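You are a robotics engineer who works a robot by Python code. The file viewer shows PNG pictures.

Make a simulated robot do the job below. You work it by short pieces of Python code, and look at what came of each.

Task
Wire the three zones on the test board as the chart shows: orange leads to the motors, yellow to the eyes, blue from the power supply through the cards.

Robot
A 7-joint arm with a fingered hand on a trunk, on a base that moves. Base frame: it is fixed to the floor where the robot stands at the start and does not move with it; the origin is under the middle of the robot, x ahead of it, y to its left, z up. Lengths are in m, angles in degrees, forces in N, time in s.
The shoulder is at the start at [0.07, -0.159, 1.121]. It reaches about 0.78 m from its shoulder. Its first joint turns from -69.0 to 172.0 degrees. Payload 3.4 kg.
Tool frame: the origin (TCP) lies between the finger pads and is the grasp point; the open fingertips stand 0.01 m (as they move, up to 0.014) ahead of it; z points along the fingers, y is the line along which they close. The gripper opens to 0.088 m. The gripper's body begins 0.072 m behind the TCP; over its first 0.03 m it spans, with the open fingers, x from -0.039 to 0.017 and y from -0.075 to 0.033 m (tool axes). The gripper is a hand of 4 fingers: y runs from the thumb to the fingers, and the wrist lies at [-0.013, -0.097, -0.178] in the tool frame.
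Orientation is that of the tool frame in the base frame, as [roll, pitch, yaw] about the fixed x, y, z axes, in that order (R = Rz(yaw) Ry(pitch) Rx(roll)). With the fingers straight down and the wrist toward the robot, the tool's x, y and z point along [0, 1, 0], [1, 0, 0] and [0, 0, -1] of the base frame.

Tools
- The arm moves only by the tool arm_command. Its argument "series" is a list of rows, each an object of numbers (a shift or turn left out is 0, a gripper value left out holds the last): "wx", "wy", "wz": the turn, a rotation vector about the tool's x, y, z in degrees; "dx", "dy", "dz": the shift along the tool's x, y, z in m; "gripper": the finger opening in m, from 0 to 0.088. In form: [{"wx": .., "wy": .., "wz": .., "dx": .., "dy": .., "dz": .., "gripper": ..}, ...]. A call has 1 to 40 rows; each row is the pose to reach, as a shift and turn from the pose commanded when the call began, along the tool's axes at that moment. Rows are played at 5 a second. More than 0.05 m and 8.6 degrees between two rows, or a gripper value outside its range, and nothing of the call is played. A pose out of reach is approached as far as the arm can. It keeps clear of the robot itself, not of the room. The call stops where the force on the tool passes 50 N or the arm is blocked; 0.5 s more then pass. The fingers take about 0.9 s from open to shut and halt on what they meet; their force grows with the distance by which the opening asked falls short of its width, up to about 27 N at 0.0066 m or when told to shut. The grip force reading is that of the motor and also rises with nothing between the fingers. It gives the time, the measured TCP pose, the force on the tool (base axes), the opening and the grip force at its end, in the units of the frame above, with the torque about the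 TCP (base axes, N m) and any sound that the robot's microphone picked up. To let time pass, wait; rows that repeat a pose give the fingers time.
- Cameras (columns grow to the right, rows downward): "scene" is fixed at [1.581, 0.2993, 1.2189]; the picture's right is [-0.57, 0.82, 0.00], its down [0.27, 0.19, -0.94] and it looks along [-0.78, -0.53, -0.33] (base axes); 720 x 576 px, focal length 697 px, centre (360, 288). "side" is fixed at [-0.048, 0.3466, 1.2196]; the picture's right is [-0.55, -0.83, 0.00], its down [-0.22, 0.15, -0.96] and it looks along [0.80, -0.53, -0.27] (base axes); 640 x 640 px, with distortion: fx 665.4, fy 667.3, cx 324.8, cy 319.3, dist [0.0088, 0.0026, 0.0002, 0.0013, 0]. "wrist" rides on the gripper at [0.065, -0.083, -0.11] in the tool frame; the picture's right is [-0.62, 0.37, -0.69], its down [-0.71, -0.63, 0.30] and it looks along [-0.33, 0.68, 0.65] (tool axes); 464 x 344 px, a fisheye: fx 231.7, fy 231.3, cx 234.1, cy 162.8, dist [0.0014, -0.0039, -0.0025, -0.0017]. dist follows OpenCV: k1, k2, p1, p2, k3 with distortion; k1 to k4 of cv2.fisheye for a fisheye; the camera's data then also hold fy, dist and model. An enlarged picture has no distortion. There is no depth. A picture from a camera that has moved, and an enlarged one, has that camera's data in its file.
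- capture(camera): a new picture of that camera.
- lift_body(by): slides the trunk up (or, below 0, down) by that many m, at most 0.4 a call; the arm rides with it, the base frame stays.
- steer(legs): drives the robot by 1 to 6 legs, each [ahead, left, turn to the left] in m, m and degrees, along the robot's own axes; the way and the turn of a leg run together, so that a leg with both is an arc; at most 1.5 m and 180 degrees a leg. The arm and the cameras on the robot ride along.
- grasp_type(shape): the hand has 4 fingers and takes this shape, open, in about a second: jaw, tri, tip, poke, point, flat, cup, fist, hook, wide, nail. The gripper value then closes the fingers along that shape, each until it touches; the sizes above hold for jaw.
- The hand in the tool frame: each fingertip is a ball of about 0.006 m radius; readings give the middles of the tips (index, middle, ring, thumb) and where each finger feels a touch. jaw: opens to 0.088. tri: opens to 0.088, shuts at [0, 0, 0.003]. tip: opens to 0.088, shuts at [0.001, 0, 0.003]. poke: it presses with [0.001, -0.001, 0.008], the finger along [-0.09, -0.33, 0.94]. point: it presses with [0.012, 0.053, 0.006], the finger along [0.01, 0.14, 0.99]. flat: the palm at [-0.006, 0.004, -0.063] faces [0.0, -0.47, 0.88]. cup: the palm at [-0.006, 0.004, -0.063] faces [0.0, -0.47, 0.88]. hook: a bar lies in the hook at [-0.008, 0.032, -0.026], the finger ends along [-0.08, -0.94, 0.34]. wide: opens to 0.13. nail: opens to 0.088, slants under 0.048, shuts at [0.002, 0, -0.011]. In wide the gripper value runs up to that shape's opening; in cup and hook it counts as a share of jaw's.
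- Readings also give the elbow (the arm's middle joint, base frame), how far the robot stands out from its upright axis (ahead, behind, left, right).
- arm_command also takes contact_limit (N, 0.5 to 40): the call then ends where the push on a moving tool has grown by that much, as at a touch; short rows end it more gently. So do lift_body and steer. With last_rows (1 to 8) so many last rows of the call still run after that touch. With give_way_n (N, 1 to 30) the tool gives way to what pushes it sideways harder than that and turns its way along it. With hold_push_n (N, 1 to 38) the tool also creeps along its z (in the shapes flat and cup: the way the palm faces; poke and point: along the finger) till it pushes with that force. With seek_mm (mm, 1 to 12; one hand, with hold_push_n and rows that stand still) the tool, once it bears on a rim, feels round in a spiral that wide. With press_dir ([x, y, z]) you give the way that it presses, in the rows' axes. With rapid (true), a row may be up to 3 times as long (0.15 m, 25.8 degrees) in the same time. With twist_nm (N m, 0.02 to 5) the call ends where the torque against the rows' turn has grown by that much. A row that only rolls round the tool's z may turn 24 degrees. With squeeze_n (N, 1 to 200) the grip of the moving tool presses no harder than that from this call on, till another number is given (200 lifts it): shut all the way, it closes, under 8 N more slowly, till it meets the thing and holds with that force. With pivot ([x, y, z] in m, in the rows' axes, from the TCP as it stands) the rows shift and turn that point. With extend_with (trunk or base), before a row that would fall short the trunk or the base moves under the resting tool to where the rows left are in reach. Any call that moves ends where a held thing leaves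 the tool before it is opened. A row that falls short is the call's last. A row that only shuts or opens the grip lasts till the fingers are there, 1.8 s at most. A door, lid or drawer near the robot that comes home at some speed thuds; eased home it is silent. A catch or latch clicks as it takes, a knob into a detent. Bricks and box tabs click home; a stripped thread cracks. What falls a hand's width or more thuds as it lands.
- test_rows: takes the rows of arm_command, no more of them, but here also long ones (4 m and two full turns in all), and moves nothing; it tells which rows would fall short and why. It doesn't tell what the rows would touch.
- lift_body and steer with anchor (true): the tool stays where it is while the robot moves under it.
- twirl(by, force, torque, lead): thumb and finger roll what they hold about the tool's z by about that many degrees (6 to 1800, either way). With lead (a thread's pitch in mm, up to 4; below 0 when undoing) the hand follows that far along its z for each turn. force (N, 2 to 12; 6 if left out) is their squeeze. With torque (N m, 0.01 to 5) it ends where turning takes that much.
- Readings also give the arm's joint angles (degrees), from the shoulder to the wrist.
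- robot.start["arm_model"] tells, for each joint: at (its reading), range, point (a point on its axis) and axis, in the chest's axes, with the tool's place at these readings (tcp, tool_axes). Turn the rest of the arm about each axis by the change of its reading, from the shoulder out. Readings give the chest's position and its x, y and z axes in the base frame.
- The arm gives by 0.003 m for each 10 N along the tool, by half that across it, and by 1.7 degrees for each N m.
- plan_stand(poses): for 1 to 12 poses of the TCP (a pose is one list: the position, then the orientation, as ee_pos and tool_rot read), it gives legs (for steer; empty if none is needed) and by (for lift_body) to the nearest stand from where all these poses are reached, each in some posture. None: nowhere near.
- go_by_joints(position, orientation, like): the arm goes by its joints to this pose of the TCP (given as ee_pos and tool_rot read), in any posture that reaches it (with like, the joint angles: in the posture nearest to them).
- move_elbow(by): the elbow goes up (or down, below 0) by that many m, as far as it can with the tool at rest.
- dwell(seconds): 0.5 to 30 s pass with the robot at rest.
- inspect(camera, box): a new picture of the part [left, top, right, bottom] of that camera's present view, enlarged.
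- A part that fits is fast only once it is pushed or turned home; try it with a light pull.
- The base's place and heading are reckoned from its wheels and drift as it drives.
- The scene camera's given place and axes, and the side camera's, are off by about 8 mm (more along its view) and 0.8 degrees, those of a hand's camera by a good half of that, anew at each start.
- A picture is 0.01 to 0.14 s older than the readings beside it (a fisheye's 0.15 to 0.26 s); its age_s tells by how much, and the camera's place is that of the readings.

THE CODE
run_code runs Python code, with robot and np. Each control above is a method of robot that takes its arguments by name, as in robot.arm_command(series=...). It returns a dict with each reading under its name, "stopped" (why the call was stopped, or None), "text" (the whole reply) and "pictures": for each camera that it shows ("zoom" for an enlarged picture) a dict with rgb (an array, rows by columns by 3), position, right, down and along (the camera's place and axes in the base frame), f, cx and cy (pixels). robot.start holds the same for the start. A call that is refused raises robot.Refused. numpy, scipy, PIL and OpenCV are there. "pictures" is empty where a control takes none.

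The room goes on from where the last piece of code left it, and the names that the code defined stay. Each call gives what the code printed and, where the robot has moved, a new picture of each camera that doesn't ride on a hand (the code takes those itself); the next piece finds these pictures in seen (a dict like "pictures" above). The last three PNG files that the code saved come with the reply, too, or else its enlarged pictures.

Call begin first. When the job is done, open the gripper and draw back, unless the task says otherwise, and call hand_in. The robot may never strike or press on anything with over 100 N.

Request:
begin()

```text
The code runs in /workdir/runs/start0.
time_s: 0.0
ee_pos: [0.2697, -0.4385, 1.0503]
tool_rot: [-180.0, -0.1, 89.9]
contact_force: [0.0, 0.4, -0.6]
torque: [-0.03, 0.0, 0.0]
gripper_width: 0.0877
gripper_force: 0.0
shape: jaw
fingertips: [[0.0045, 0.0491, 0.002], [-0.0089, 0.0499, 0.0039], [-0.0234, 0.0501, -0.0006], [0.0, -0.0499, 0.0012]]
joint angles: [169.6, 4.6, -73.8, 122.1, 57.8, -54.7, -109.9]
elbow: [0.1279, -0.2102, 1.3933]
trunk travel left (down, up): [-0.743, 0.097]
robot x, y, heading: [0.003, 0.0005, 0.1]
stands out: [0.333, 0.225, 0.226, 0.5]
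chest position: [-0.0009, -0.0027, 1.1211]
chest axes: [[1.0, 0.0, 0.0001], [0.0, 1.0, 0.0014], [-0.0001, -0.0014, 1.0]]
at 0 s; pictures: scene, side
```

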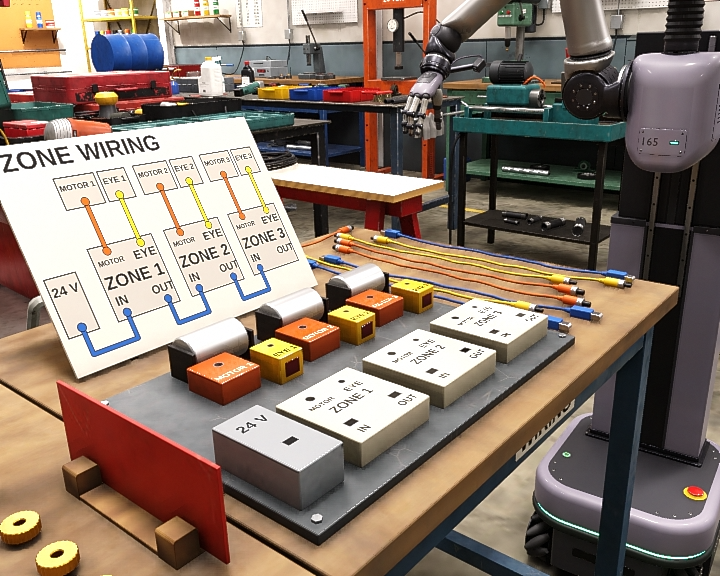

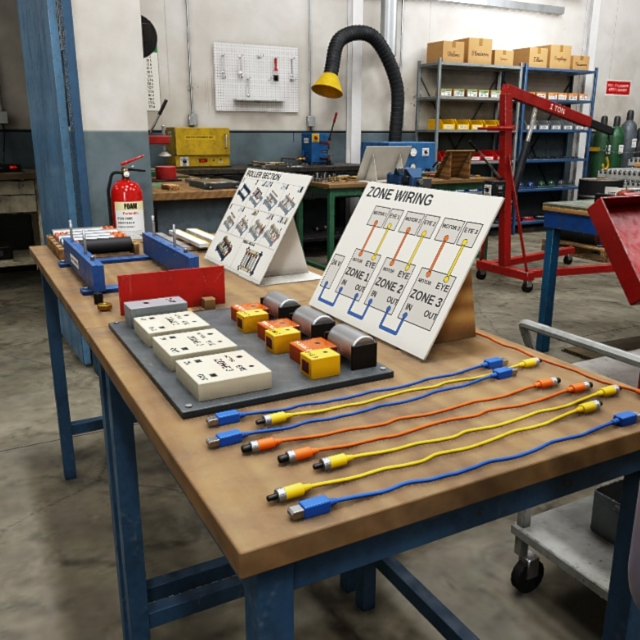

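```python
print(robot.start.keys())
for k,v in robot.start.items():
    if k not in('pictures',): print(k, v)
for c,p in robot.start['pictures'].items():
    print(c,{k:v for k,v in p.items() if k!='rgb'})
from PIL import Image
import os
def save(p,name):
    Image.fromarray(np.asarray(p['rgb']).astype(np.uint8)).save(name)
r=robot.inspect(camera='scene',box=[0,110,330,380]); save(r['pictures']['zoom'],'a.png')
r=robot.inspect(camera='scene',box=[160,250,460,490]); save(r['pictures']['zoom'],'b.png')
r=robot.inspect(camera='scene',box=[340,220,640,460]); save(r['pictures']['zoom'],'c.png')
print({k:v for k,v in r['pictures']['zoom'].items() if k!='rgb'}, r['pictures']['zoom']['rgb'].shape)
```

```text
dict_keys(['stopped', 'text', 'time_s', 'ee_pos', 'tool_rot', 'contact_force', 'torque', 'gripper_width', 'gripper_force', 'shape', 'fingertips', 'joint angles', 'elbow', 'trunk travel left (down, up)', 'robot x, y, heading', 'stands out', 'chest position', 'chest axes', 'pictures', 'arm_model'])
stopped None
text time_s: 0.0
ee_pos: [0.2697, -0.4385, 1.0503]
tool_rot: [-180.0, -0.1, 89.9]
contact_force: [0.0, 0.4, -0.6]
torque: [-0.03, 0.0, 0.0]
gripper_width: 0.0877
gripper_force: 0.0
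shape: jaw
fingertips: [[0.0045, 0.0491, 0.002], [-0.0089, 0.0499, 0.0039], [-0.0234, 0.0501, -0.0006], [0.0, -0.0499, 0.0012]]
joint angles: [169.6, 4.6, -73.8, 122.1, 57.8, -54.7, -109.9]
elbow: [0.1279, -0.2102, 1.3933]
trunk travel left (down, up): [-0.743, 0.097]
robot x, y, heading: [0.003, 0.0005, 0.1]
stands out: [0.333, 0.225, 0.226, 0.5]
chest position: [-0.0009, -0.0027, 1.1211]
chest axes: [[1.0, 0.0, 0.0001], [0.0, 1.0, 0.0014], [-0.0001, -0.0014, 1.0]]
time_s 0.0
ee_pos [0.2697, -0.4385, 1.0503]
tool_rot [-180.0, -0.1, 89.9]
contact_force [0.0, 0.4, -0.6]
torque [-0.03, 0.0, 0.0]
gripper_width 0.0877
gripper_force 0.0
shape jaw
fingertips [[0.0045, 0.0491, 0.002], [-0.0089, 0.0499, 0.0039], [-0.0234, 0.0501, -0.0006], [0.0, -0.0499, 0.0012]]
joint angles [169.6, 4.6, -73.8, 122.1, 57.8, -54.7, -109.9]
elbow [0.1279, -0.2102, 1.3933]
trunk travel left (down, up) [-0.743, 0.097]
robot x, y, heading [0.003, 0.0005, 0.1]
stands out [0.333, 0.225, 0.226, 0.5]
chest position [-0.0009, -0.0027, 1.1211]
chest axes [[1.0, 0.0, 0.0001], [0.0, 1.0, 0.0014], [-0.0001, -0.0014, 1.0]]
arm_model {'at': [169.62, 4.63, -73.82, 122.09, 57.81, -54.73, -109.89], 'range': [[-66.0, 170.0], [-23.0, 147.0], [-147.0, 147.0], [2.0, 144.0], [-164.0, 164.0], [-115.0, 115.0], [-172.0, 172.0]], 'point': [[0.0701, -0.0905, 0.0004], [0.0701, -0.1572, 0.0005], [0.0852, -0.1638, 0.0828], [0.1279, -0.2067, 0.2712], [0.1478, -0.2951, 0.2344], [0.1726, -0.4479, 0.1097], [0.2057, -0.448, 0.0658]], 'axis': [[0.0, -1.0, 0.0014], [0.9836, -0.0003, -0.1804], [0.1798, -0.0794, 0.9805], [0.9487, 0.2775, -0.1515], [0.1248, -0.7689, -0.627], [-0.7513, 0.3395, -0.566], [0.6012, -0.0018, -0.7991]], 'slides': [False, False, False, False, False, False, False], 'tcp': [0.2694, -0.4357, -0.0682], 'tool_axes':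 [[0.0004, 1.0, -0.0019], [1.0, -0.0004, -0.0008], [-0.0008, -0.0019, -1.0]]}
scene {'position': array([1.581 , 0.2993, 1.2189]), 'right': array([-0.5655,  0.8248,  0.    ]), 'down': array([ 0.2742,  0.188 , -0.9431]), 'along': array([-0.7778, -0.5333, -0.3325]), 'f': 696.7, 'cx': 360.0, 'cy': 288.0, 'age_s': 0.099}
wrist {'position': array([ 0.1869, -0.3756,  1.1589]), 'right': array([ 0.368 , -0.6218,  0.6914]), 'down': array([-0.6315, -0.7129, -0.3051]), 'along': array([ 0.6825, -0.3243, -0.655 ]), 'f': 231.7, 'cx': 234.1, 'cy': 162.8, 'fy': 231.3, 'dist': array([ 0.0014, -0.0039, -0.0025, -0.0017]), 'model': 'fisheye', 'age_s': 0.205}
side {'position': array([-0.048 ,  0.3466,  1.2196]), 'right': array([-0.5507, -0.8347,  0.    ]), 'down': array([-0.2235,  0.1474, -0.9635]), 'along': array([ 0.8043, -0.5306, -0.2677]), 'f': 665.4, 'cx': 324.8, 'cy': 319.3, 'fy': 667.3, 'dist': array([0.0088, 0.0026, 0.0002, 0.0013, 0.    ]), 'model': 'radial', 'age_s': 0.099}
{'position': array([1.581 , 0.2993, 1.2189]), 'right': array([-0.5655,  0.8248,  0.    ]), 'down': array([ 0.2742,  0.188 , -0.9431]), 'along': array([-0.7778, -0.5333, -0.3325]), 'f': 1672.2, 'cx': 48.0, 'cy': 163.2, 'age_s': 0.099} (576, 720, 3)
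at 0 s; pictures: a.png, b.png, c.png
```

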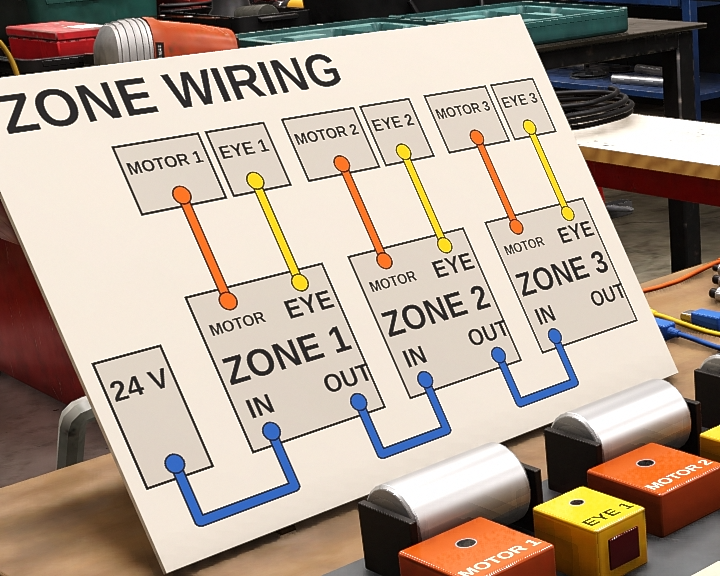

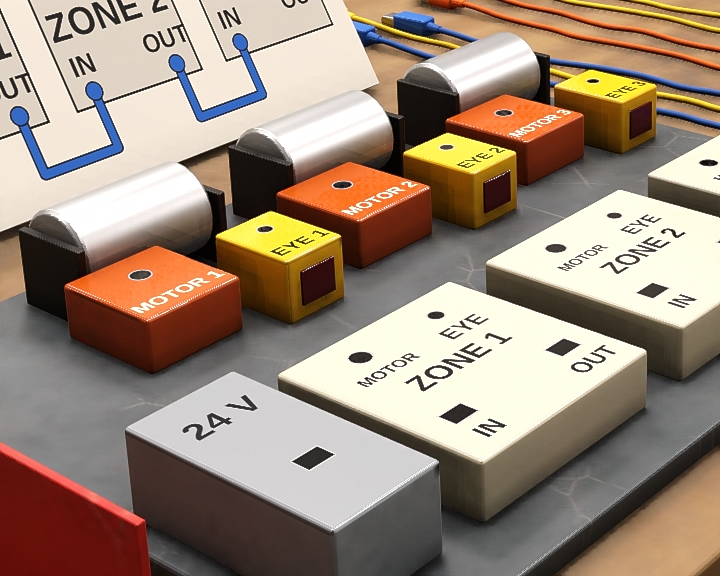

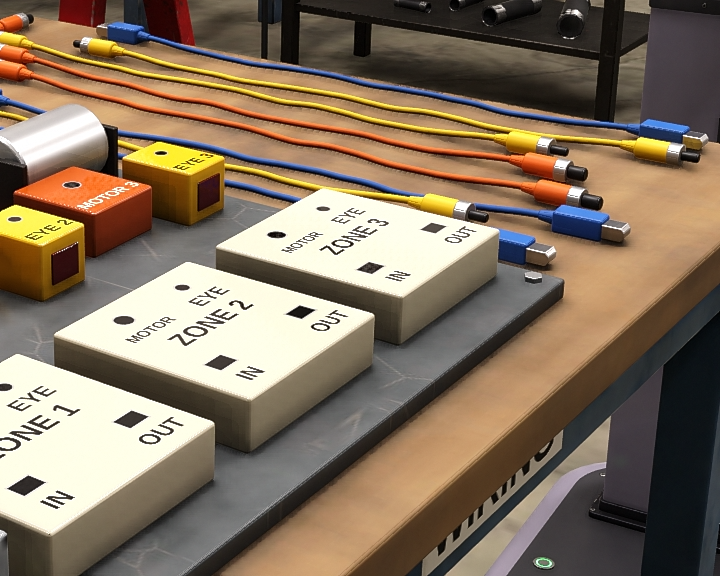

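```python
r=robot.inspect(camera='side',box=[190,390,370,540]); save(r['pictures']['zoom'],'a.png')
r=robot.inspect(camera='side',box=[460,320,640,460]); save(r['pictures']['zoom'],'b.png')
r=robot.capture(camera='wrist'); save(r['pictures']['wrist'],'c.png')
```

```text
at 0 s; pictures: a.png, b.png, c.png
```

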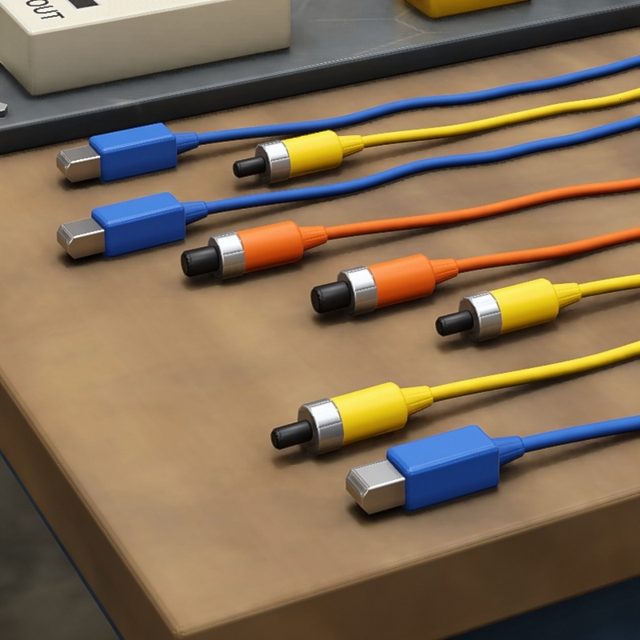

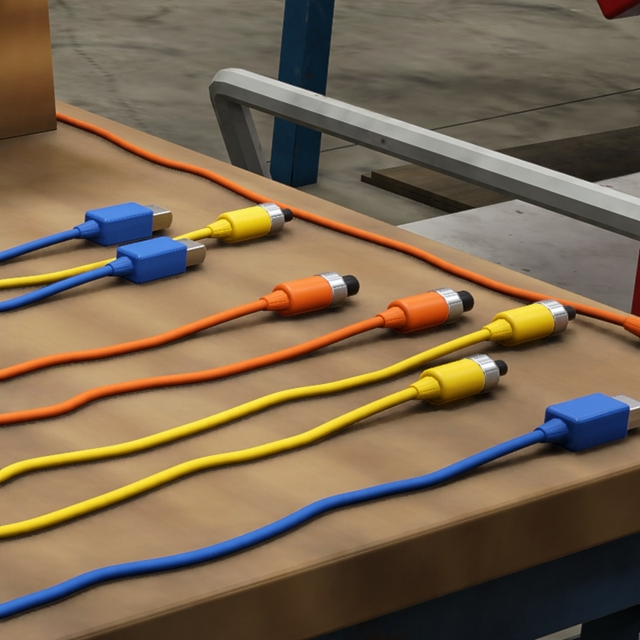

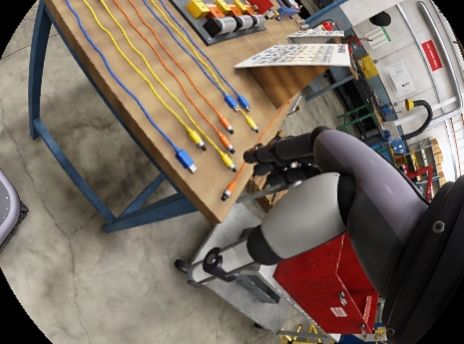

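```python
import cv2
from scipy.spatial.transform import Rotation as Rot
def ray(p,u,v):
    f=p['f']; fy=p.get('fy',f)
    m=p.get('model',None)
    if m=='fisheye':
        K=np.array([[f,0,p['cx']],[0,fy,p['cy']],[0,0,1.]])
        x,y=cv2.fisheye.undistortPoints(np.array([[[u,v]]],float),K,np.array(p['dist'],float).reshape(4,1))[0,0]
    elif m=='radial':
        K=np.array([[f,0,p['cx']],[0,fy,p['cy']],[0,0,1.]])
        x,y=cv2.undistortPoints(np.array([[[u,v]]],float),K,np.array(p['dist'],float))[0,0]
    else:
        x=(u-p['cx'])/f; y=(v-p['cy'])/fy
    d=x*np.array(p['right'])+y*np.array(p['down'])+np.array(p['along'])
    return np.array(p['position'],float), d/np.linalg.norm(d)
def proj(p,X):
    X=np.asarray(X,float); d=X-np.array(p['position'])
    c=np.array([d@p['right'],d@p['down'],d@p['along']])
    f=p['f']; fy=p.get('fy',f); m=p.get('model',None)
    K=np.array([[f,0,p['cx']],[0,fy,p['cy']],[0,0,1.]])
    if m=='fisheye':
        r=np.hypot(c[0],c[1]); th=np.arctan2(r,c[2]); k=p['dist']
        td=th*(1+k[0]*th**2+k[1]*th**4+k[2]*th**6+k[3]*th**8)
        s=td/max(r,1e-12)
        return np.array([f*c[0]*s+p['cx'],fy*c[1]*s+p['cy']])
    if m=='radial':
        return cv2.projectPoints(c.reshape(1,1,3),np.zeros(3),np.zeros(3),K,np.array(p['dist'],float))[0][0,0]
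    return np.array([f*c[0]/c[2]+p['cx'],fy*c[1]/c[2]+p['cy']])
def tri(rays):
    A=np.zeros((3,3)); b=np.zeros(3)
    for o,d in rays:
        M=np.eye(3)-np.outer(d,d); A+=M; b+=M@o
    X=np.linalg.solve(A,b)
    return X,[float(np.linalg.norm(np.cross(X-o,d))) for o,d in rays]
def onz(p,u,v,z):
    o,d=ray(p,u,v); return o+d*(z-o[2])/d[2]
np.set_printoptions(precision=4,suppress=True,linewidth=160)
S=robot.start['pictures']['scene']; D=robot.start['pictures']['side']
for n,a,b in [('table corner',(678,288),(240,557)),('blue tip',(632,277),(290,513)),('yel tip',(632,285),(268,498)),('board screw',(562,335),(188,405)),('z3 corner',(548,316),(197,389)),('24V corner',(299,471),(126,309))]:
    print(n,tri([ray(S,*a),ray(D,*b)]))
r=robot.inspect(camera='side',box=[100,270,290,430]); save(r['pictures']['zoom'],'a.png'); Za=r['pictures']['zoom']
r=robot.inspect(camera='side',box=[220,270,410,410]); save(r['pictures']['zoom'],'b.png'); Zb=r['pictures']['zoom']
r=robot.inspect(camera='scene',box=[280,200,420,300]); save(r['pictures']['zoom'],'c.png'); Zc=r['pictures']['zoom']
```

```text
table corner (array([0.4314, 0.1239, 0.8507]), [0.0016113237111236378, 0.001611323711123617])
blue tip (array([0.4531, 0.0576, 0.8622]), [0.0008743615624641464, 0.0008743615624638843])
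yel tip (array([0.4881, 0.0649, 0.8618]), [0.0032180478580672396, 0.003218047858067268])
board screw (array([0.7515, 0.0436, 0.8653]), [0.0036114830325233442, 0.0036114830325230628])
z3 corner (array([0.754 , 0.0261, 0.8861]), [0.0005886962078606818, 0.0005886962078606482])
24V corner (array([ 1.2085, -0.018 ,  0.8913]), [0.002335228113887641, 0.0023352281138876935])
at 0 s; pictures: a.png, b.png, c.png
```

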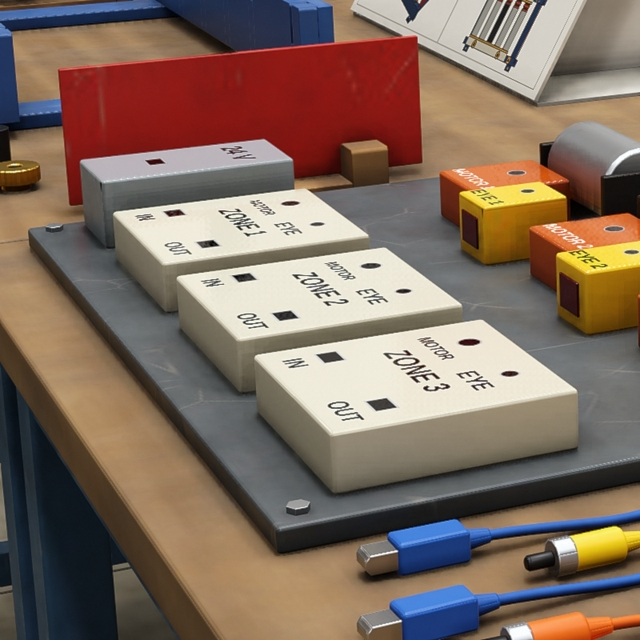

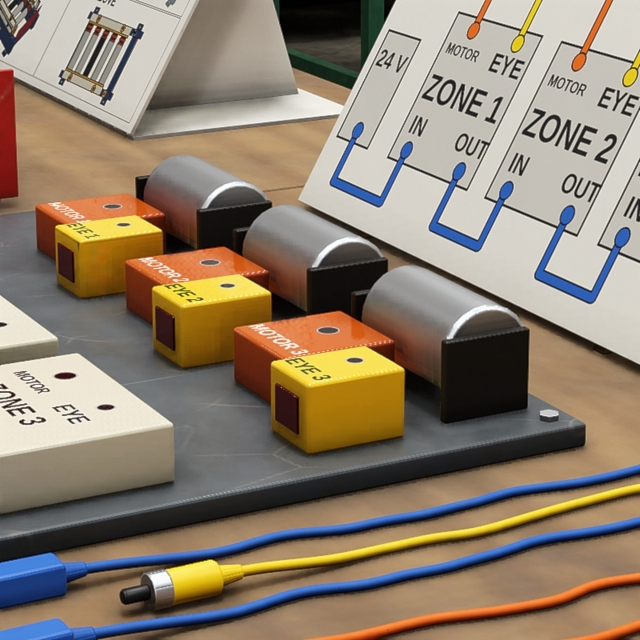

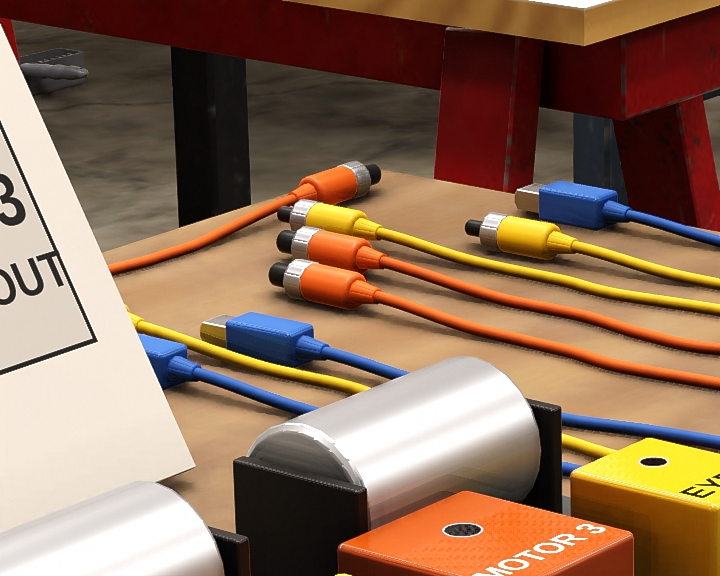

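```python
import time
def projN(p,X):
    d=X-np.array(p['position']); c=np.stack([d@p['right'],d@p['down'],d@p['along']],-1)
    f=p['f']; fy=p.get('fy',f); m=p.get('model',None)
    if m=='fisheye':
        r=np.hypot(c[...,0],c[...,1]); th=np.arctan2(r,c[...,2]); k=p['dist']
        td=th*(1+k[0]*th**2+k[1]*th**4+k[2]*th**6+k[3]*th**8); s=td/np.maximum(r,1e-12)
        return np.stack([f*c[...,0]*s+p['cx'],fy*c[...,1]*s+p['cy']],-1)
    z=np.where(c[...,2]>1e-3,c[...,2],1e-3)
    x=c[...,0]/z; y=c[...,1]/z
    if m=='radial':
        k1,k2,p1,p2,k3=p['dist']; r2=x*x+y*y; g=1+k1*r2+k2*r2*r2+k3*r2**3
        x,y=x*g+2*p1*x*y+p2*(r2+2*x*x), y*g+p1*(r2+2*y*y)+2*p2*x*y
    return np.stack([f*x+p['cx'],fy*y+p['cy']],-1)
def topview(p,z,xr,yr,res=0.001,grid=0.1):
    # picture as seen by someone standing at +y facing -y: right = -x, up = -y
    xs=np.arange(xr[1],xr[0],-res); ys=np.arange(yr[0],yr[1],res)
    XX,YY=np.meshgrid(xs,ys); P=np.stack([XX,YY,np.full_like(XX,z)],-1)
    uv=projN(p,P).astype(np.float32)
    im=cv2.remap(np.asarray(p['rgb']).astype(np.uint8),uv[...,0],uv[...,1],cv2.INTER_LINEAR).copy()
    if grid:
        for gx in np.arange(np.ceil(xr[0]/grid)*grid,xr[1],grid):
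            u=int(round((xr[1]-gx)/res)); cv2.line(im,(u,0),(u,im.shape[0]),(0,255,0),1); cv2.putText(im,'%.2f'%gx,(u+2,12),0,0.4,(255,255,255),1)
        for gy in np.arange(np.ceil(yr[0]/grid)*grid,yr[1],grid):
            v=int(round((gy-yr[0])/res)); cv2.line(im,(0,v),(im.shape[1],v),(0,255,0),1); cv2.putText(im,'%.2f'%gy,(2,v-2),0,0.4,(255,255,255),1)
    return im
Image.fromarray(topview(D,0.855,(0.35,1.4),(-0.65,0.2))).save('a.png')
Image.fromarray(topview(S,0.886,(0.35,1.4),(-0.65,0.2))).save('b.png')
r=robot.inspect(camera='side',box=[280,480,340,530]); save(r['pictures']['zoom'],'c.png')
```

```text
at 0 s; pictures: a.png, b.png, c.png
```

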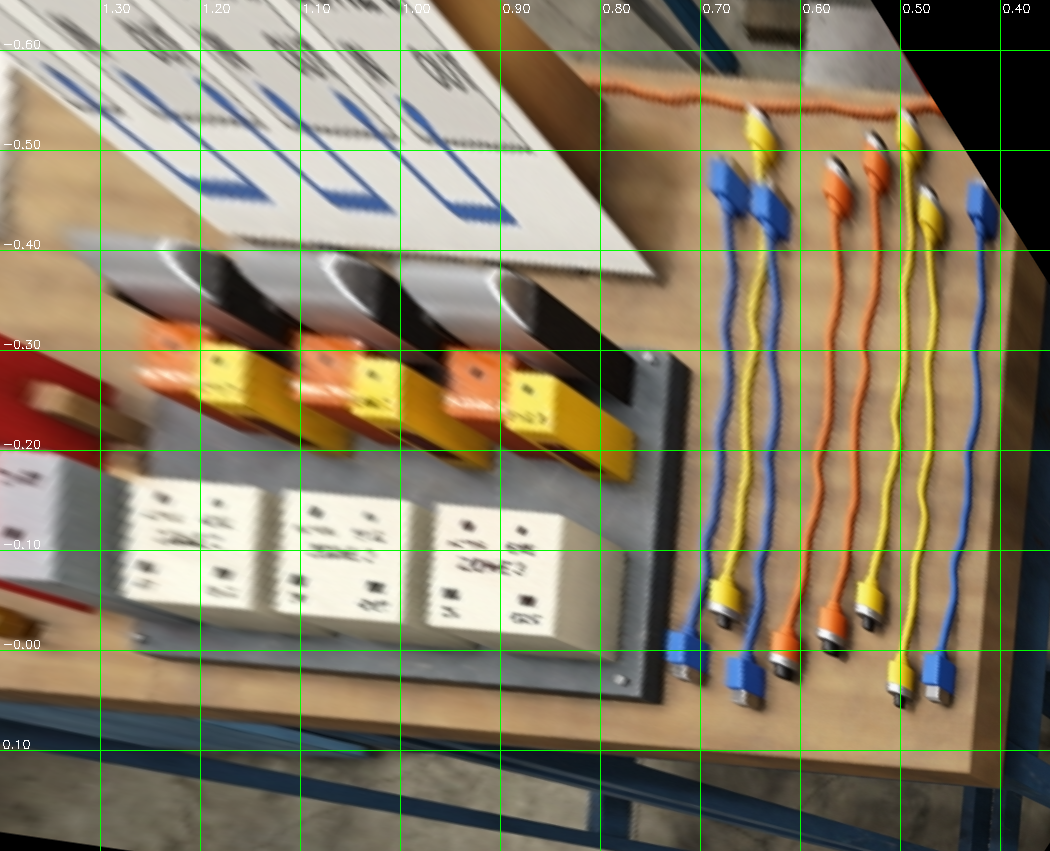

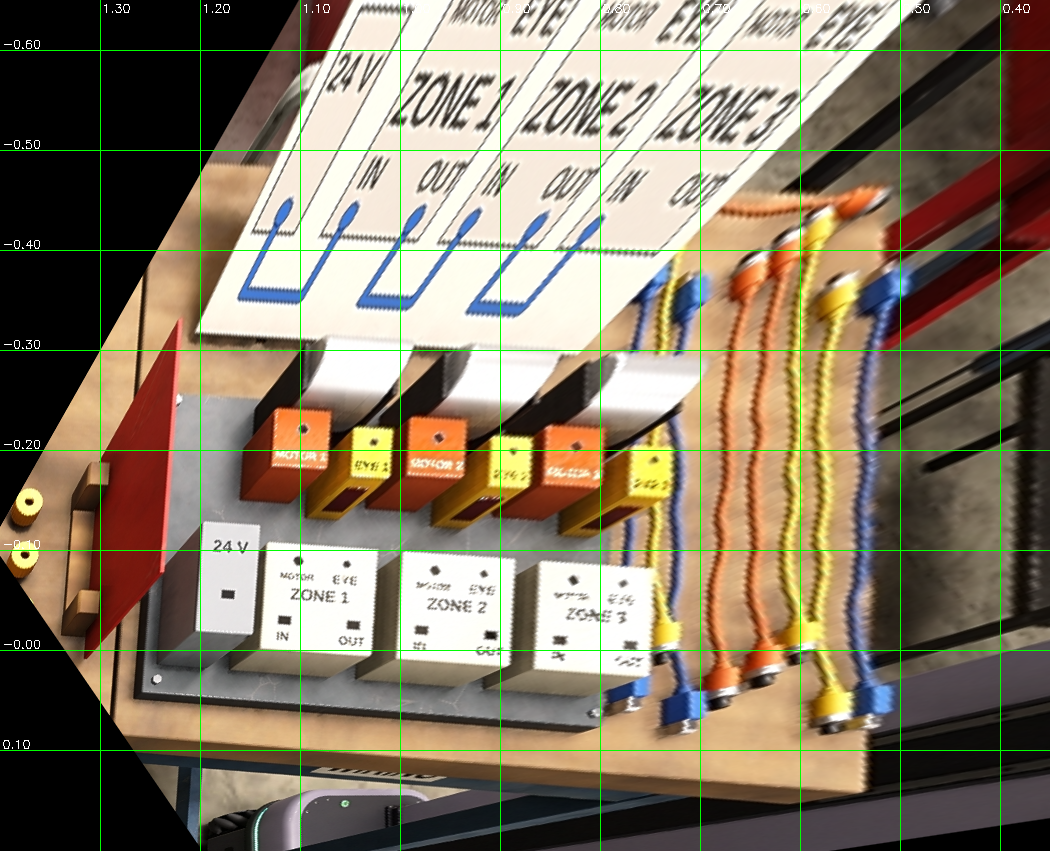

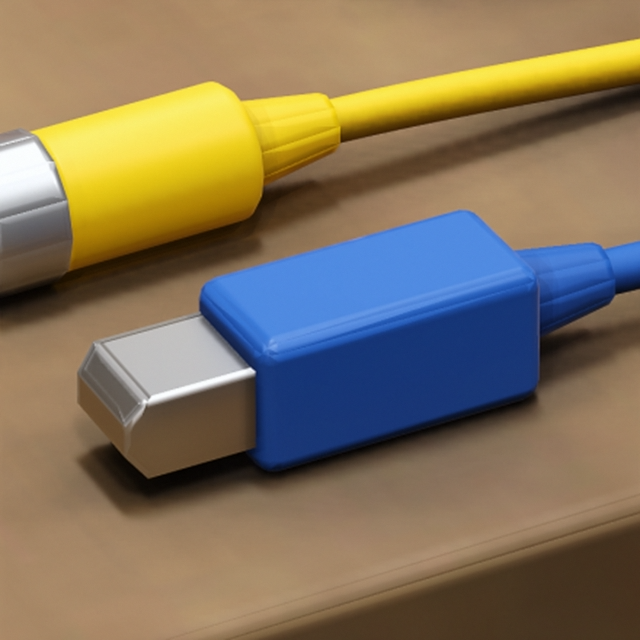

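```python
ST={'last':robot.start}
def Rm(rpy): return Rot.from_euler('xyz',rpy,degrees=True).as_matrix()
def rpy(R): return Rot.from_matrix(R).as_euler('xyz',degrees=True)
def pose(r=None):
    r=r or ST['last']; return np.array(r['ee_pos'],float),Rm(r['tool_rot'])
def brief(r):
    print('t=%.1f pos'%r['time_s'],r['ee_pos'],'rot',r['tool_rot'],'F',r['contact_force'],'T',r['torque'],'w',r['gripper_width'],'gf',r['gripper_force'],'stop',r['stopped'])
def extra(r):
    known=('time_s','ee_pos','tool_rot','contact_force','torque','gripper_width','gripper_force','shape','fingertips','joint angles','elbow','trunk travel','robot x, y','stands out','chest')
    for l in r['text'].split('\n'):
        if not l.startswith(known) and l.strip(): print('   >',l)
def upd(r,v=True):
    ST['last']=r
    if v: brief(r); extra(r)
    return r
def mkrows(p0,R0,targets,step=0.04,astep=7.0):
    rows=[]; pp,Rp=p0,R0
    for (p,R) in targets:
        rv=Rot.from_matrix(Rp.T@R).as_rotvec()
        n=max(1,int(np.ceil(max(np.linalg.norm(p-pp)/step,np.degrees(np.linalg.norm(rv))/astep))))
        for i in range(1,n+1):
            pi=pp+(p-pp)*i/n; Ri=Rp@Rot.from_rotvec(rv*i/n).as_matrix()
            d=R0.T@(pi-p0); w=np.degrees(Rot.from_matrix(R0.T@Ri).as_rotvec())
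            rows.append(dict(dx=float(d[0]),dy=float(d[1]),dz=float(d[2]),wx=float(w[0]),wy=float(w[1]),wz=float(w[2])))
        pp,Rp=p,R
    return rows
def move(p=None,R=None,step=0.03,astep=6.0,grip=None,v=True,**kw):
    p0,R0=pose()
    p=p0 if p is None else np.array(p,float); R=R0 if R is None else R
    while True:
        p0,R0=pose()
        rows=mkrows(p0,R0,[(p,R)],step,astep)
        more=len(rows)>40; rows=rows[:40]
        if grip is not None:
            for q in rows: q['gripper']=float(grip)
        r=upd(robot.arm_command(series=rows,**kw),v)
        if not more or r['stopped']: return r
r=move([0.45,-0.15,1.05])
print(r['text'])
def zoomat(cam,X,half,name=None,ref=None):
    base={'scene':S,'side':D}.get(cam) if ref is None else ref
    u,v=proj(base,X); H,W=base['rgb'].shape[:2]
    hw=half; hh=half*H/W
    u=min(max(u,hw),W-hw); v=min(max(v,hh),H-hh)
    z=robot.inspect(camera=cam,box=[float(u-hw),float(v-hh),float(u+hw),float(v+hh)])['pictures']['zoom']
    if name: save(z,name)
    return z
zoomat('side',pose()[0]+[0,0,0.08],130,'a.png'); zoomat('scene',pose()[0]+[0,0,0.08],100,'b.png')
r=robot.capture(camera='wrist'); save(r['pictures']['wrist'],'c.png')
```

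```text
t=1.6 pos [0.3548, -0.2992, 1.0491] rot [-179.9, 0.0, 89.8] F [0.3, 0.0, -0.2] T [0.0, -0.01, 0.02] w 0.0877 gf 0.0 stop None
   > out of reach, approached as far as the arm can: row 6 (row 6: the arm would meet the robot's body; short by 0.006 m and 0.0 degrees)
   > joints allow a turn about the tool's z of: [0.0, -200.0]
time_s: 1.6
ee_pos: [0.3548, -0.2992, 1.0491]
tool_rot: [-179.9, 0.0, 89.8]
contact_force: [0.3, 0.0, -0.2]
torque: [0.0, -0.01, 0.02]
gripper_width: 0.0877
gripper_force: 0.0
shape: jaw
fingertips: [[0.0045, 0.0491, 0.002], [-0.0089, 0.0499, 0.0039], [-0.0234, 0.0501, -0.0006], [0.0, -0.0499, 0.0012]]
joint angles: [166.3, -20.4, -51.0, 136.6, 76.4, -49.4, -98.2]
elbow: [0.1526, -0.0809, 1.3779]
out of reach, approached as far as the arm can: row 6 (row 6: the arm would meet the robot's body; short by 0.006 m and 0.0 degrees)
joints allow a turn about the tool's z of: [0.0, -200.0]
trunk travel left (down, up): [-0.743, 0.097]
robot x, y, heading: [0.003, 0.0005, 0.1]
stands out: [0.419, 0.225, 0.226, 0.357]
chest position: [-0.0004, -0.0015, 1.119]
chest axes: [[1.0, 0.0, 0.0001], [0.0, 1.0, 0.0006], [-0.0001, -0.0006, 1.0]]
at 2 s; pictures: scene, side, a.png, b.png, c.png
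```

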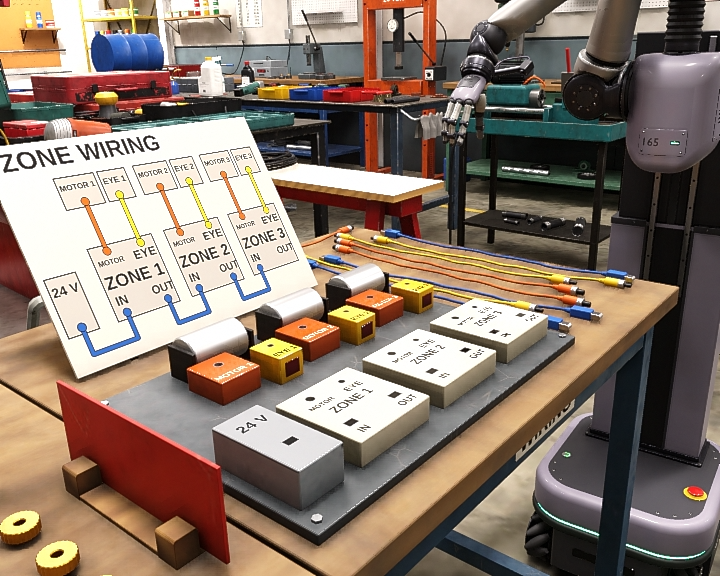

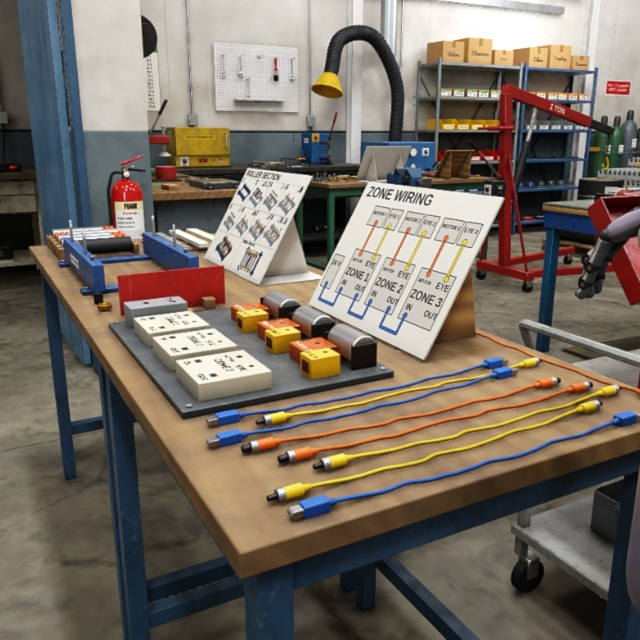

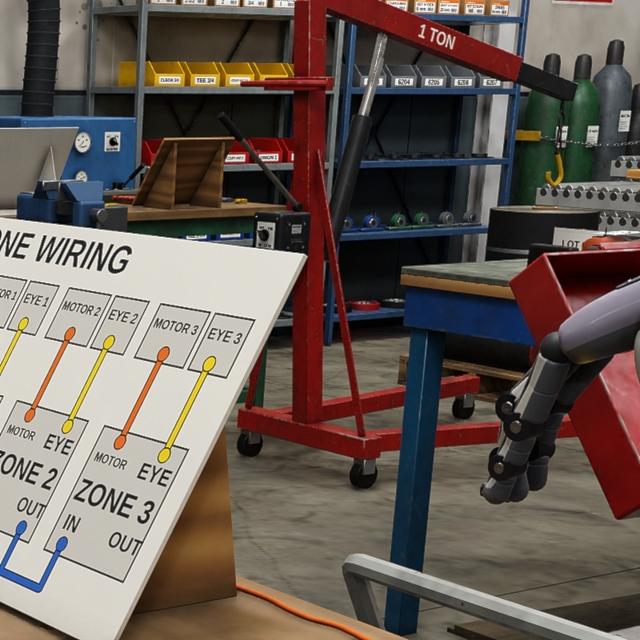

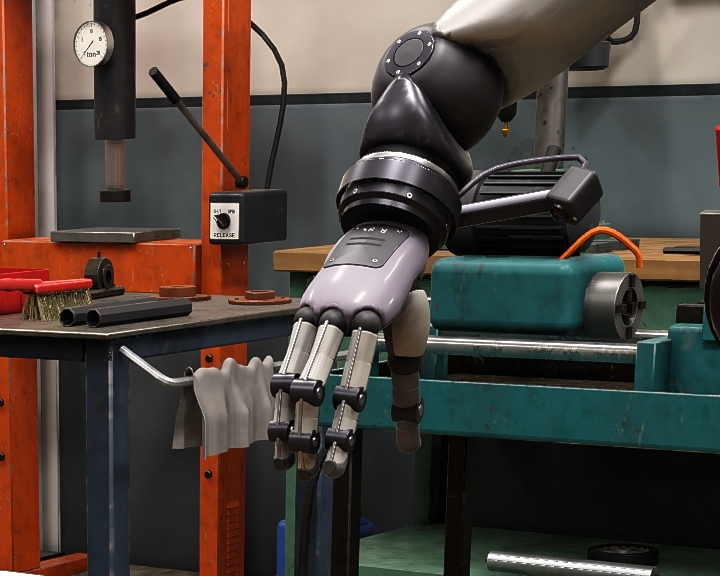

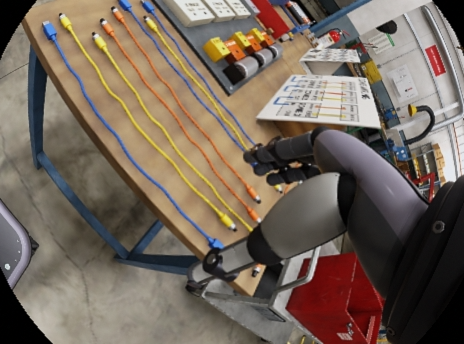

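```python
AM=robot.start['arm_model']
Q0=np.array(AM['at']); QR=np.array(AM['range']); PT=np.array(AM['point']); AX=np.array(AM['axis']); AX=AX/np.linalg.norm(AX,axis=1)[:,None]
TCP0=np.array(AM['tcp']); TR0=np.array(AM['tool_axes']).T
u_,s_,vt_=np.linalg.svd(TR0); TR0=u_@vt_
def rotm(a,t):
    K=np.array([[0,-a[2],a[1]],[a[2],0,-a[0]],[-a[1],a[0],0]]); return np.eye(3)+np.sin(t)*K+(1-np.cos(t))*K@K
def fk(q):
    R=np.eye(3); t=np.zeros(3); pts=[]; axs=[]
    for i in range(7):
        pts.append(R@PT[i]+t); axs.append(R@AX[i])
        Ri=rotm(AX[i],np.radians(q[i]-Q0[i])); ti=PT[i]-Ri@PT[i]
        t=R@ti+t; R=R@Ri
    return R@TCP0+t,R@TR0,np.array(pts),np.array(axs)
def chest(r=None):
    r=r or ST['last']; 
    return np.array(r['chest position']),np.array(r['chest axes']).T
r=ST['last']; p,R,pts,axs=fk(r['joint angles']); c,C=chest()
print(c+C@p, rpy(C@R), r['ee_pos'], c+C@pts[3])
p,R,pts,axs=fk(np.zeros(7)); print(p,R); print(pts); print(axs)
QM=QR.mean(1); QH=(QR[:,1]-QR[:,0])/2
def ik(p,R,q,it=60,pref=None,wpref=0.3):
    q=np.array(q,float)
    for k in range(it):
        pc,Rc,pts,axs=fk(q)
        e=np.r_[p-pc,0.3*Rot.from_matrix(R@Rc.T).as_rotvec()]
        J=np.r_[np.cross(axs,pc-pts).T,0.3*axs.T]
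        Ji=J.T@np.linalg.inv(J@J.T+1e-4*np.eye(6))
        dq=Ji@e
        if k<it-8:
            x=(q-QM)/QH
            g=-(x**5)*0.3 if pref is None else -(x**7)*0.3+wpref*np.radians(pref-q)
            dq+=(np.eye(7)-Ji@J)@g
        m=np.abs(dq).max()
        if m>0.35: dq*=0.35/m
        q=np.clip(q+np.degrees(dq),QR[:,0],QR[:,1])
    pc,Rc,pts,axs=fk(q)
    return q,np.linalg.norm(p-pc),np.degrees(np.linalg.norm(Rot.from_matrix(R@Rc.T).as_rotvec())),pts
RD=np.array([[0,1,0],[1,0,0],[0,0,-1.]]).T
rng=np.random.default_rng(0)
for i in range(8):
    q,e,ea,pts=ik(np.array([0.5,-0.1,1.02])-np.array([0,0,1.21]),RD,rng.uniform(QR[:,0],QR[:,1])*0.6+QM*0.4)
    print(q.round(0),round(e,4),round(ea,1),pts[3])
```

```text
[ 0.3548 -0.2987  1.0492] [-179.9389    0.1956   89.8699] [0.3548, -0.2992, 1.0491] [ 0.1512 -0.0817  1.3773]
[ 0.0402 -0.1457 -0.7719] [[-0.0001  0.7985 -0.602 ]
 [ 1.     -0.0007 -0.0011]
 [-0.0013 -0.602  -0.7985]]
[[ 0.0701 -0.0905  0.0004]
 [ 0.0701 -0.1572  0.0005]
 [ 0.0701 -0.1573 -0.0834]
 [ 0.0414 -0.1575 -0.2792]
 [ 0.07   -0.1577 -0.3728]
 [ 0.0699 -0.158  -0.5716]
 [ 0.0699 -0.1581 -0.6265]]
[[ 0.     -1.      0.0014]
 [-1.     -0.      0.0002]
 [-0.0002 -0.0015 -1.    ]
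 [-0.      1.     -0.0014]
 [-0.0003 -0.0014 -1.    ]
 [ 0.0001 -1.      0.0014]
 [-0.0002 -0.0013 -1.    ]]
[  24.  -23. -147.  135.  -42.  105.  151.] 0.2485 36.4 [ 0.1999 -0.0626 -0.2303]
[ 111.   51.   64.  120.   59.   63. -101.] 0.0 0.0 [ 0.2582 -0.358   0.0588]
[139.  29.  28. 120.  66.  37. -84.] 0.0 0.0 [ 0.2524 -0.2823  0.1742]
[  96.   54.   81.  120.   55.   71. -106.] 0.0 0.0 [ 0.2576 -0.3662  0.0156]
[ 112.   51.   63.  120.   59.   63. -101.] 0.0 0.0 [ 0.2582 -0.3568  0.0626]
[121.  47.  52. 120.  62.  57. -97.] 0.0 0.0 [ 0.2578 -0.3454  0.0924]
[150.  -5.   6. 120.  29.   8. -23.] 0.0 0.0 [ 0.2342 -0.1315  0.2274]
[149.   2.  10. 120.  53.  12. -51.] 0.0 0.0 [ 0.2383 -0.1625  0.2258]
at 2 s; pictures: none, as the robot has not moved
```

```python
r=upd(robot.lift_body(by=0.09))
r=upd(robot.go_by_joints(position=[0.5,-0.12,1.05],orientation=[180,0,90],like=[111,51,64,120,59,63,-101]))
print(r['joint angles'])
def grip(w,n=1,v=True,**kw):
    return upd(robot.arm_command(series=[{'gripper':float(w)}]*n,**kw),v)
def tile(ims,name,cols=None,h=None):
    ims=[np.asarray(i['rgb'] if isinstance(i,dict) else i).astype(np.uint8) for i in ims]
    h=h or min(i.shape[0] for i in ims)
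    ims=[cv2.resize(i,(int(round(i.shape[1]*h/i.shape[0])),h),interpolation=cv2.INTER_AREA) if i.shape[0]!=h else i for i in ims]
    cols=cols or len(ims); rows=[np.concatenate(ims[i:i+cols],1) for i in range(0,len(ims),cols)]
    W=max(x.shape[1] for x in rows); rows=[np.pad(x,((0,0),(0,W-x.shape[1]),(0,0))) for x in rows]
    Image.fromarray(np.concatenate(rows,0)).save(name)
for sh,nm in (('tri','a.png'),('nail','b.png'),('tip','c.png')):
    r=upd(robot.grasp_type(shape=sh)); print(sh,r['fingertips'])
    r=grip(0.03); print(r['fingertips'])
    r=grip(0.016); print(r['fingertips'])
    X=pose()[0]+[0,0,0.04]
    w=robot.capture(camera='wrist')['pictures']['wrist']
    tile([zoomat('side',X,70),zoomat('scene',X,60),w],nm,h=480)
```

```text
t=3.3 pos [0.3553, -0.2994, 1.1377] rot [-179.9, -0.2, 89.9] F [-0.6, -0.6, -0.1] T [0.01, 0.0, 0.0] w 0.0877 gf 0.0 stop None
t=7.5 pos [0.5, -0.1194, 1.0497] rot [-179.7, 0.0, 89.9] F [-0.2, 0.3, 0.4] T [-0.02, 0.01, -0.01] w 0.0877 gf 0.1 stop None
[118.2, 53.4, 61.8, 120.1, 65.9, 63.4, -106.2]
t=8.4 pos [0.4999, -0.1197, 1.0493] rot [-179.7, 0.0, 89.8] F [0.2, 0.5, 0.3] T [0.01, -0.02, 0.06] w 0.0865 gf 0.0 stop None
tri [[0.0073, 0.0489, 0.0017], [-0.0069, 0.0499, 0.004], [-0.0211, -0.0051, -0.0421], [0.0, -0.0499, 0.0012]]
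t=10.1 pos [0.4999, -0.1197, 1.0493] rot [-179.7, 0.0, 89.9] F [-0.5, 0.1, -0.9] T [0.01, -0.02, 0.0] w 0.0289 gf 0.1 stop None
   > mean force: [0.2, 0.04, 0.07]
   > joints allow a turn about the tool's z of: [340.0, -40.0]
[[0.0075, 0.0192, 0.0032], [-0.0072, 0.0191, 0.0028], [-0.0208, -0.0062, -0.0468], [-0.0004, -0.0187, 0.0018]]
t=11.2 pos [0.4999, -0.1197, 1.0493] rot [-179.7, 0.0, 89.9] F [0.6, 0.1, -0.6] T [-0.02, -0.01, 0.0] w 0.0154 gf 0.0 stop None
   > mean force: [0.05, 0.02, 0.02]
   > joints allow a turn about the tool's z of: [340.0, -40.0]
[[0.0068, 0.0132, 0.0026], [-0.0074, 0.0111, 0.0029], [-0.0208, -0.0059, -0.0483], [0.0002, -0.0094, 0.0014]]
t=12.2 pos [0.4999, -0.1197, 1.0493] rot [-179.7, 0.0, 89.9] F [-0.4, 1.5, -0.6] T [0.0, 0.0, 0.0] w 0.0771 gf 0.1 stop None
nail [[0.0008, 0.0479, 0.0023], [-0.0079, -0.0031, -0.0381], [-0.0202, -0.0062, -0.0474], [0.0001, -0.0487, 0.0004]]
t=13.9 pos [0.4999, -0.1197, 1.0493] rot [-179.7, 0.0, 89.9] F [-0.1, 0.5, 0.1] T [0.01, -0.02, 0.02] w 0.0302 gf 0.0 stop None
   > mean force: [-0.06, -0.1, 0.13]
   > joints allow a turn about the tool's z of: [340.0, -40.0]
[[0.0014, 0.0201, -0.0114], [-0.0081, -0.0038, -0.0399], [-0.0202, -0.0062, -0.0474], [0.0009, -0.0209, -0.0128]]
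t=15.2 pos [0.4999, -0.1197, 1.0493] rot [-179.7, 0.0, 89.9] F [0.3, 0.1, -0.2] T [-0.03, 0.0, 0.0] w 0.0143 gf 0.1 stop None
   > mean force: [0.25, 0.0, -0.18]
   > joints allow a turn about the tool's z of: [340.0, -40.0]
[[0.0032, 0.0102, -0.0121], [-0.007, -0.0032, -0.0402], [-0.0211, -0.0058, -0.0479], [0.0017, -0.0114, -0.0134]]
t=16.1 pos [0.4999, -0.1197, 1.0493] rot [-179.7, 0.0, 89.9] F [-0.8, 0.7, 0.3] T [-0.04, 0.01, 0.02] w 0.082 gf 0.1 stop None
tip [[0.0002, 0.0492, 0.0024], [-0.0072, -0.0027, -0.0401], [-0.021, -0.0056, -0.0466], [0.0012, -0.0481, 0.0016]]
t=17.9 pos [0.4999, -0.1197, 1.0493] rot [-179.7, 0.0, 89.9] F [-0.6, 0.1, -0.4] T [0.01, 0.02, 0.06] w 0.0268 gf 0.0 stop None
   > mean force: [0.1, -0.1, 0.02]
   > joints allow a turn about the tool's z of: [340.0, -40.0]
[[0.0005, 0.0209, 0.0043], [-0.0072, -0.0027, -0.0401], [-0.0203, -0.0062, -0.046], [0.0003, -0.0216, 0.002]]
t=19.1 pos [0.4999, -0.1197, 1.0493] rot [-179.7, 0.0, 89.9] F [0.1, -1.0, -0.4] T [-0.04, -0.01, -0.02] w 0.0148 gf 0.1 stop None
   > mean force: [-0.25, 0.03, 0.07]
   > joints allow a turn about the tool's z of: [340.0, -40.0]
[[0.0006, 0.0115, 0.0028], [-0.0072, -0.0027, -0.0401], [-0.021, -0.0062, -0.0472], [-0.0004, -0.0134, 0.0022]]
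at 19 s; pictures: scene, side, a.png, b.png, c.png
```

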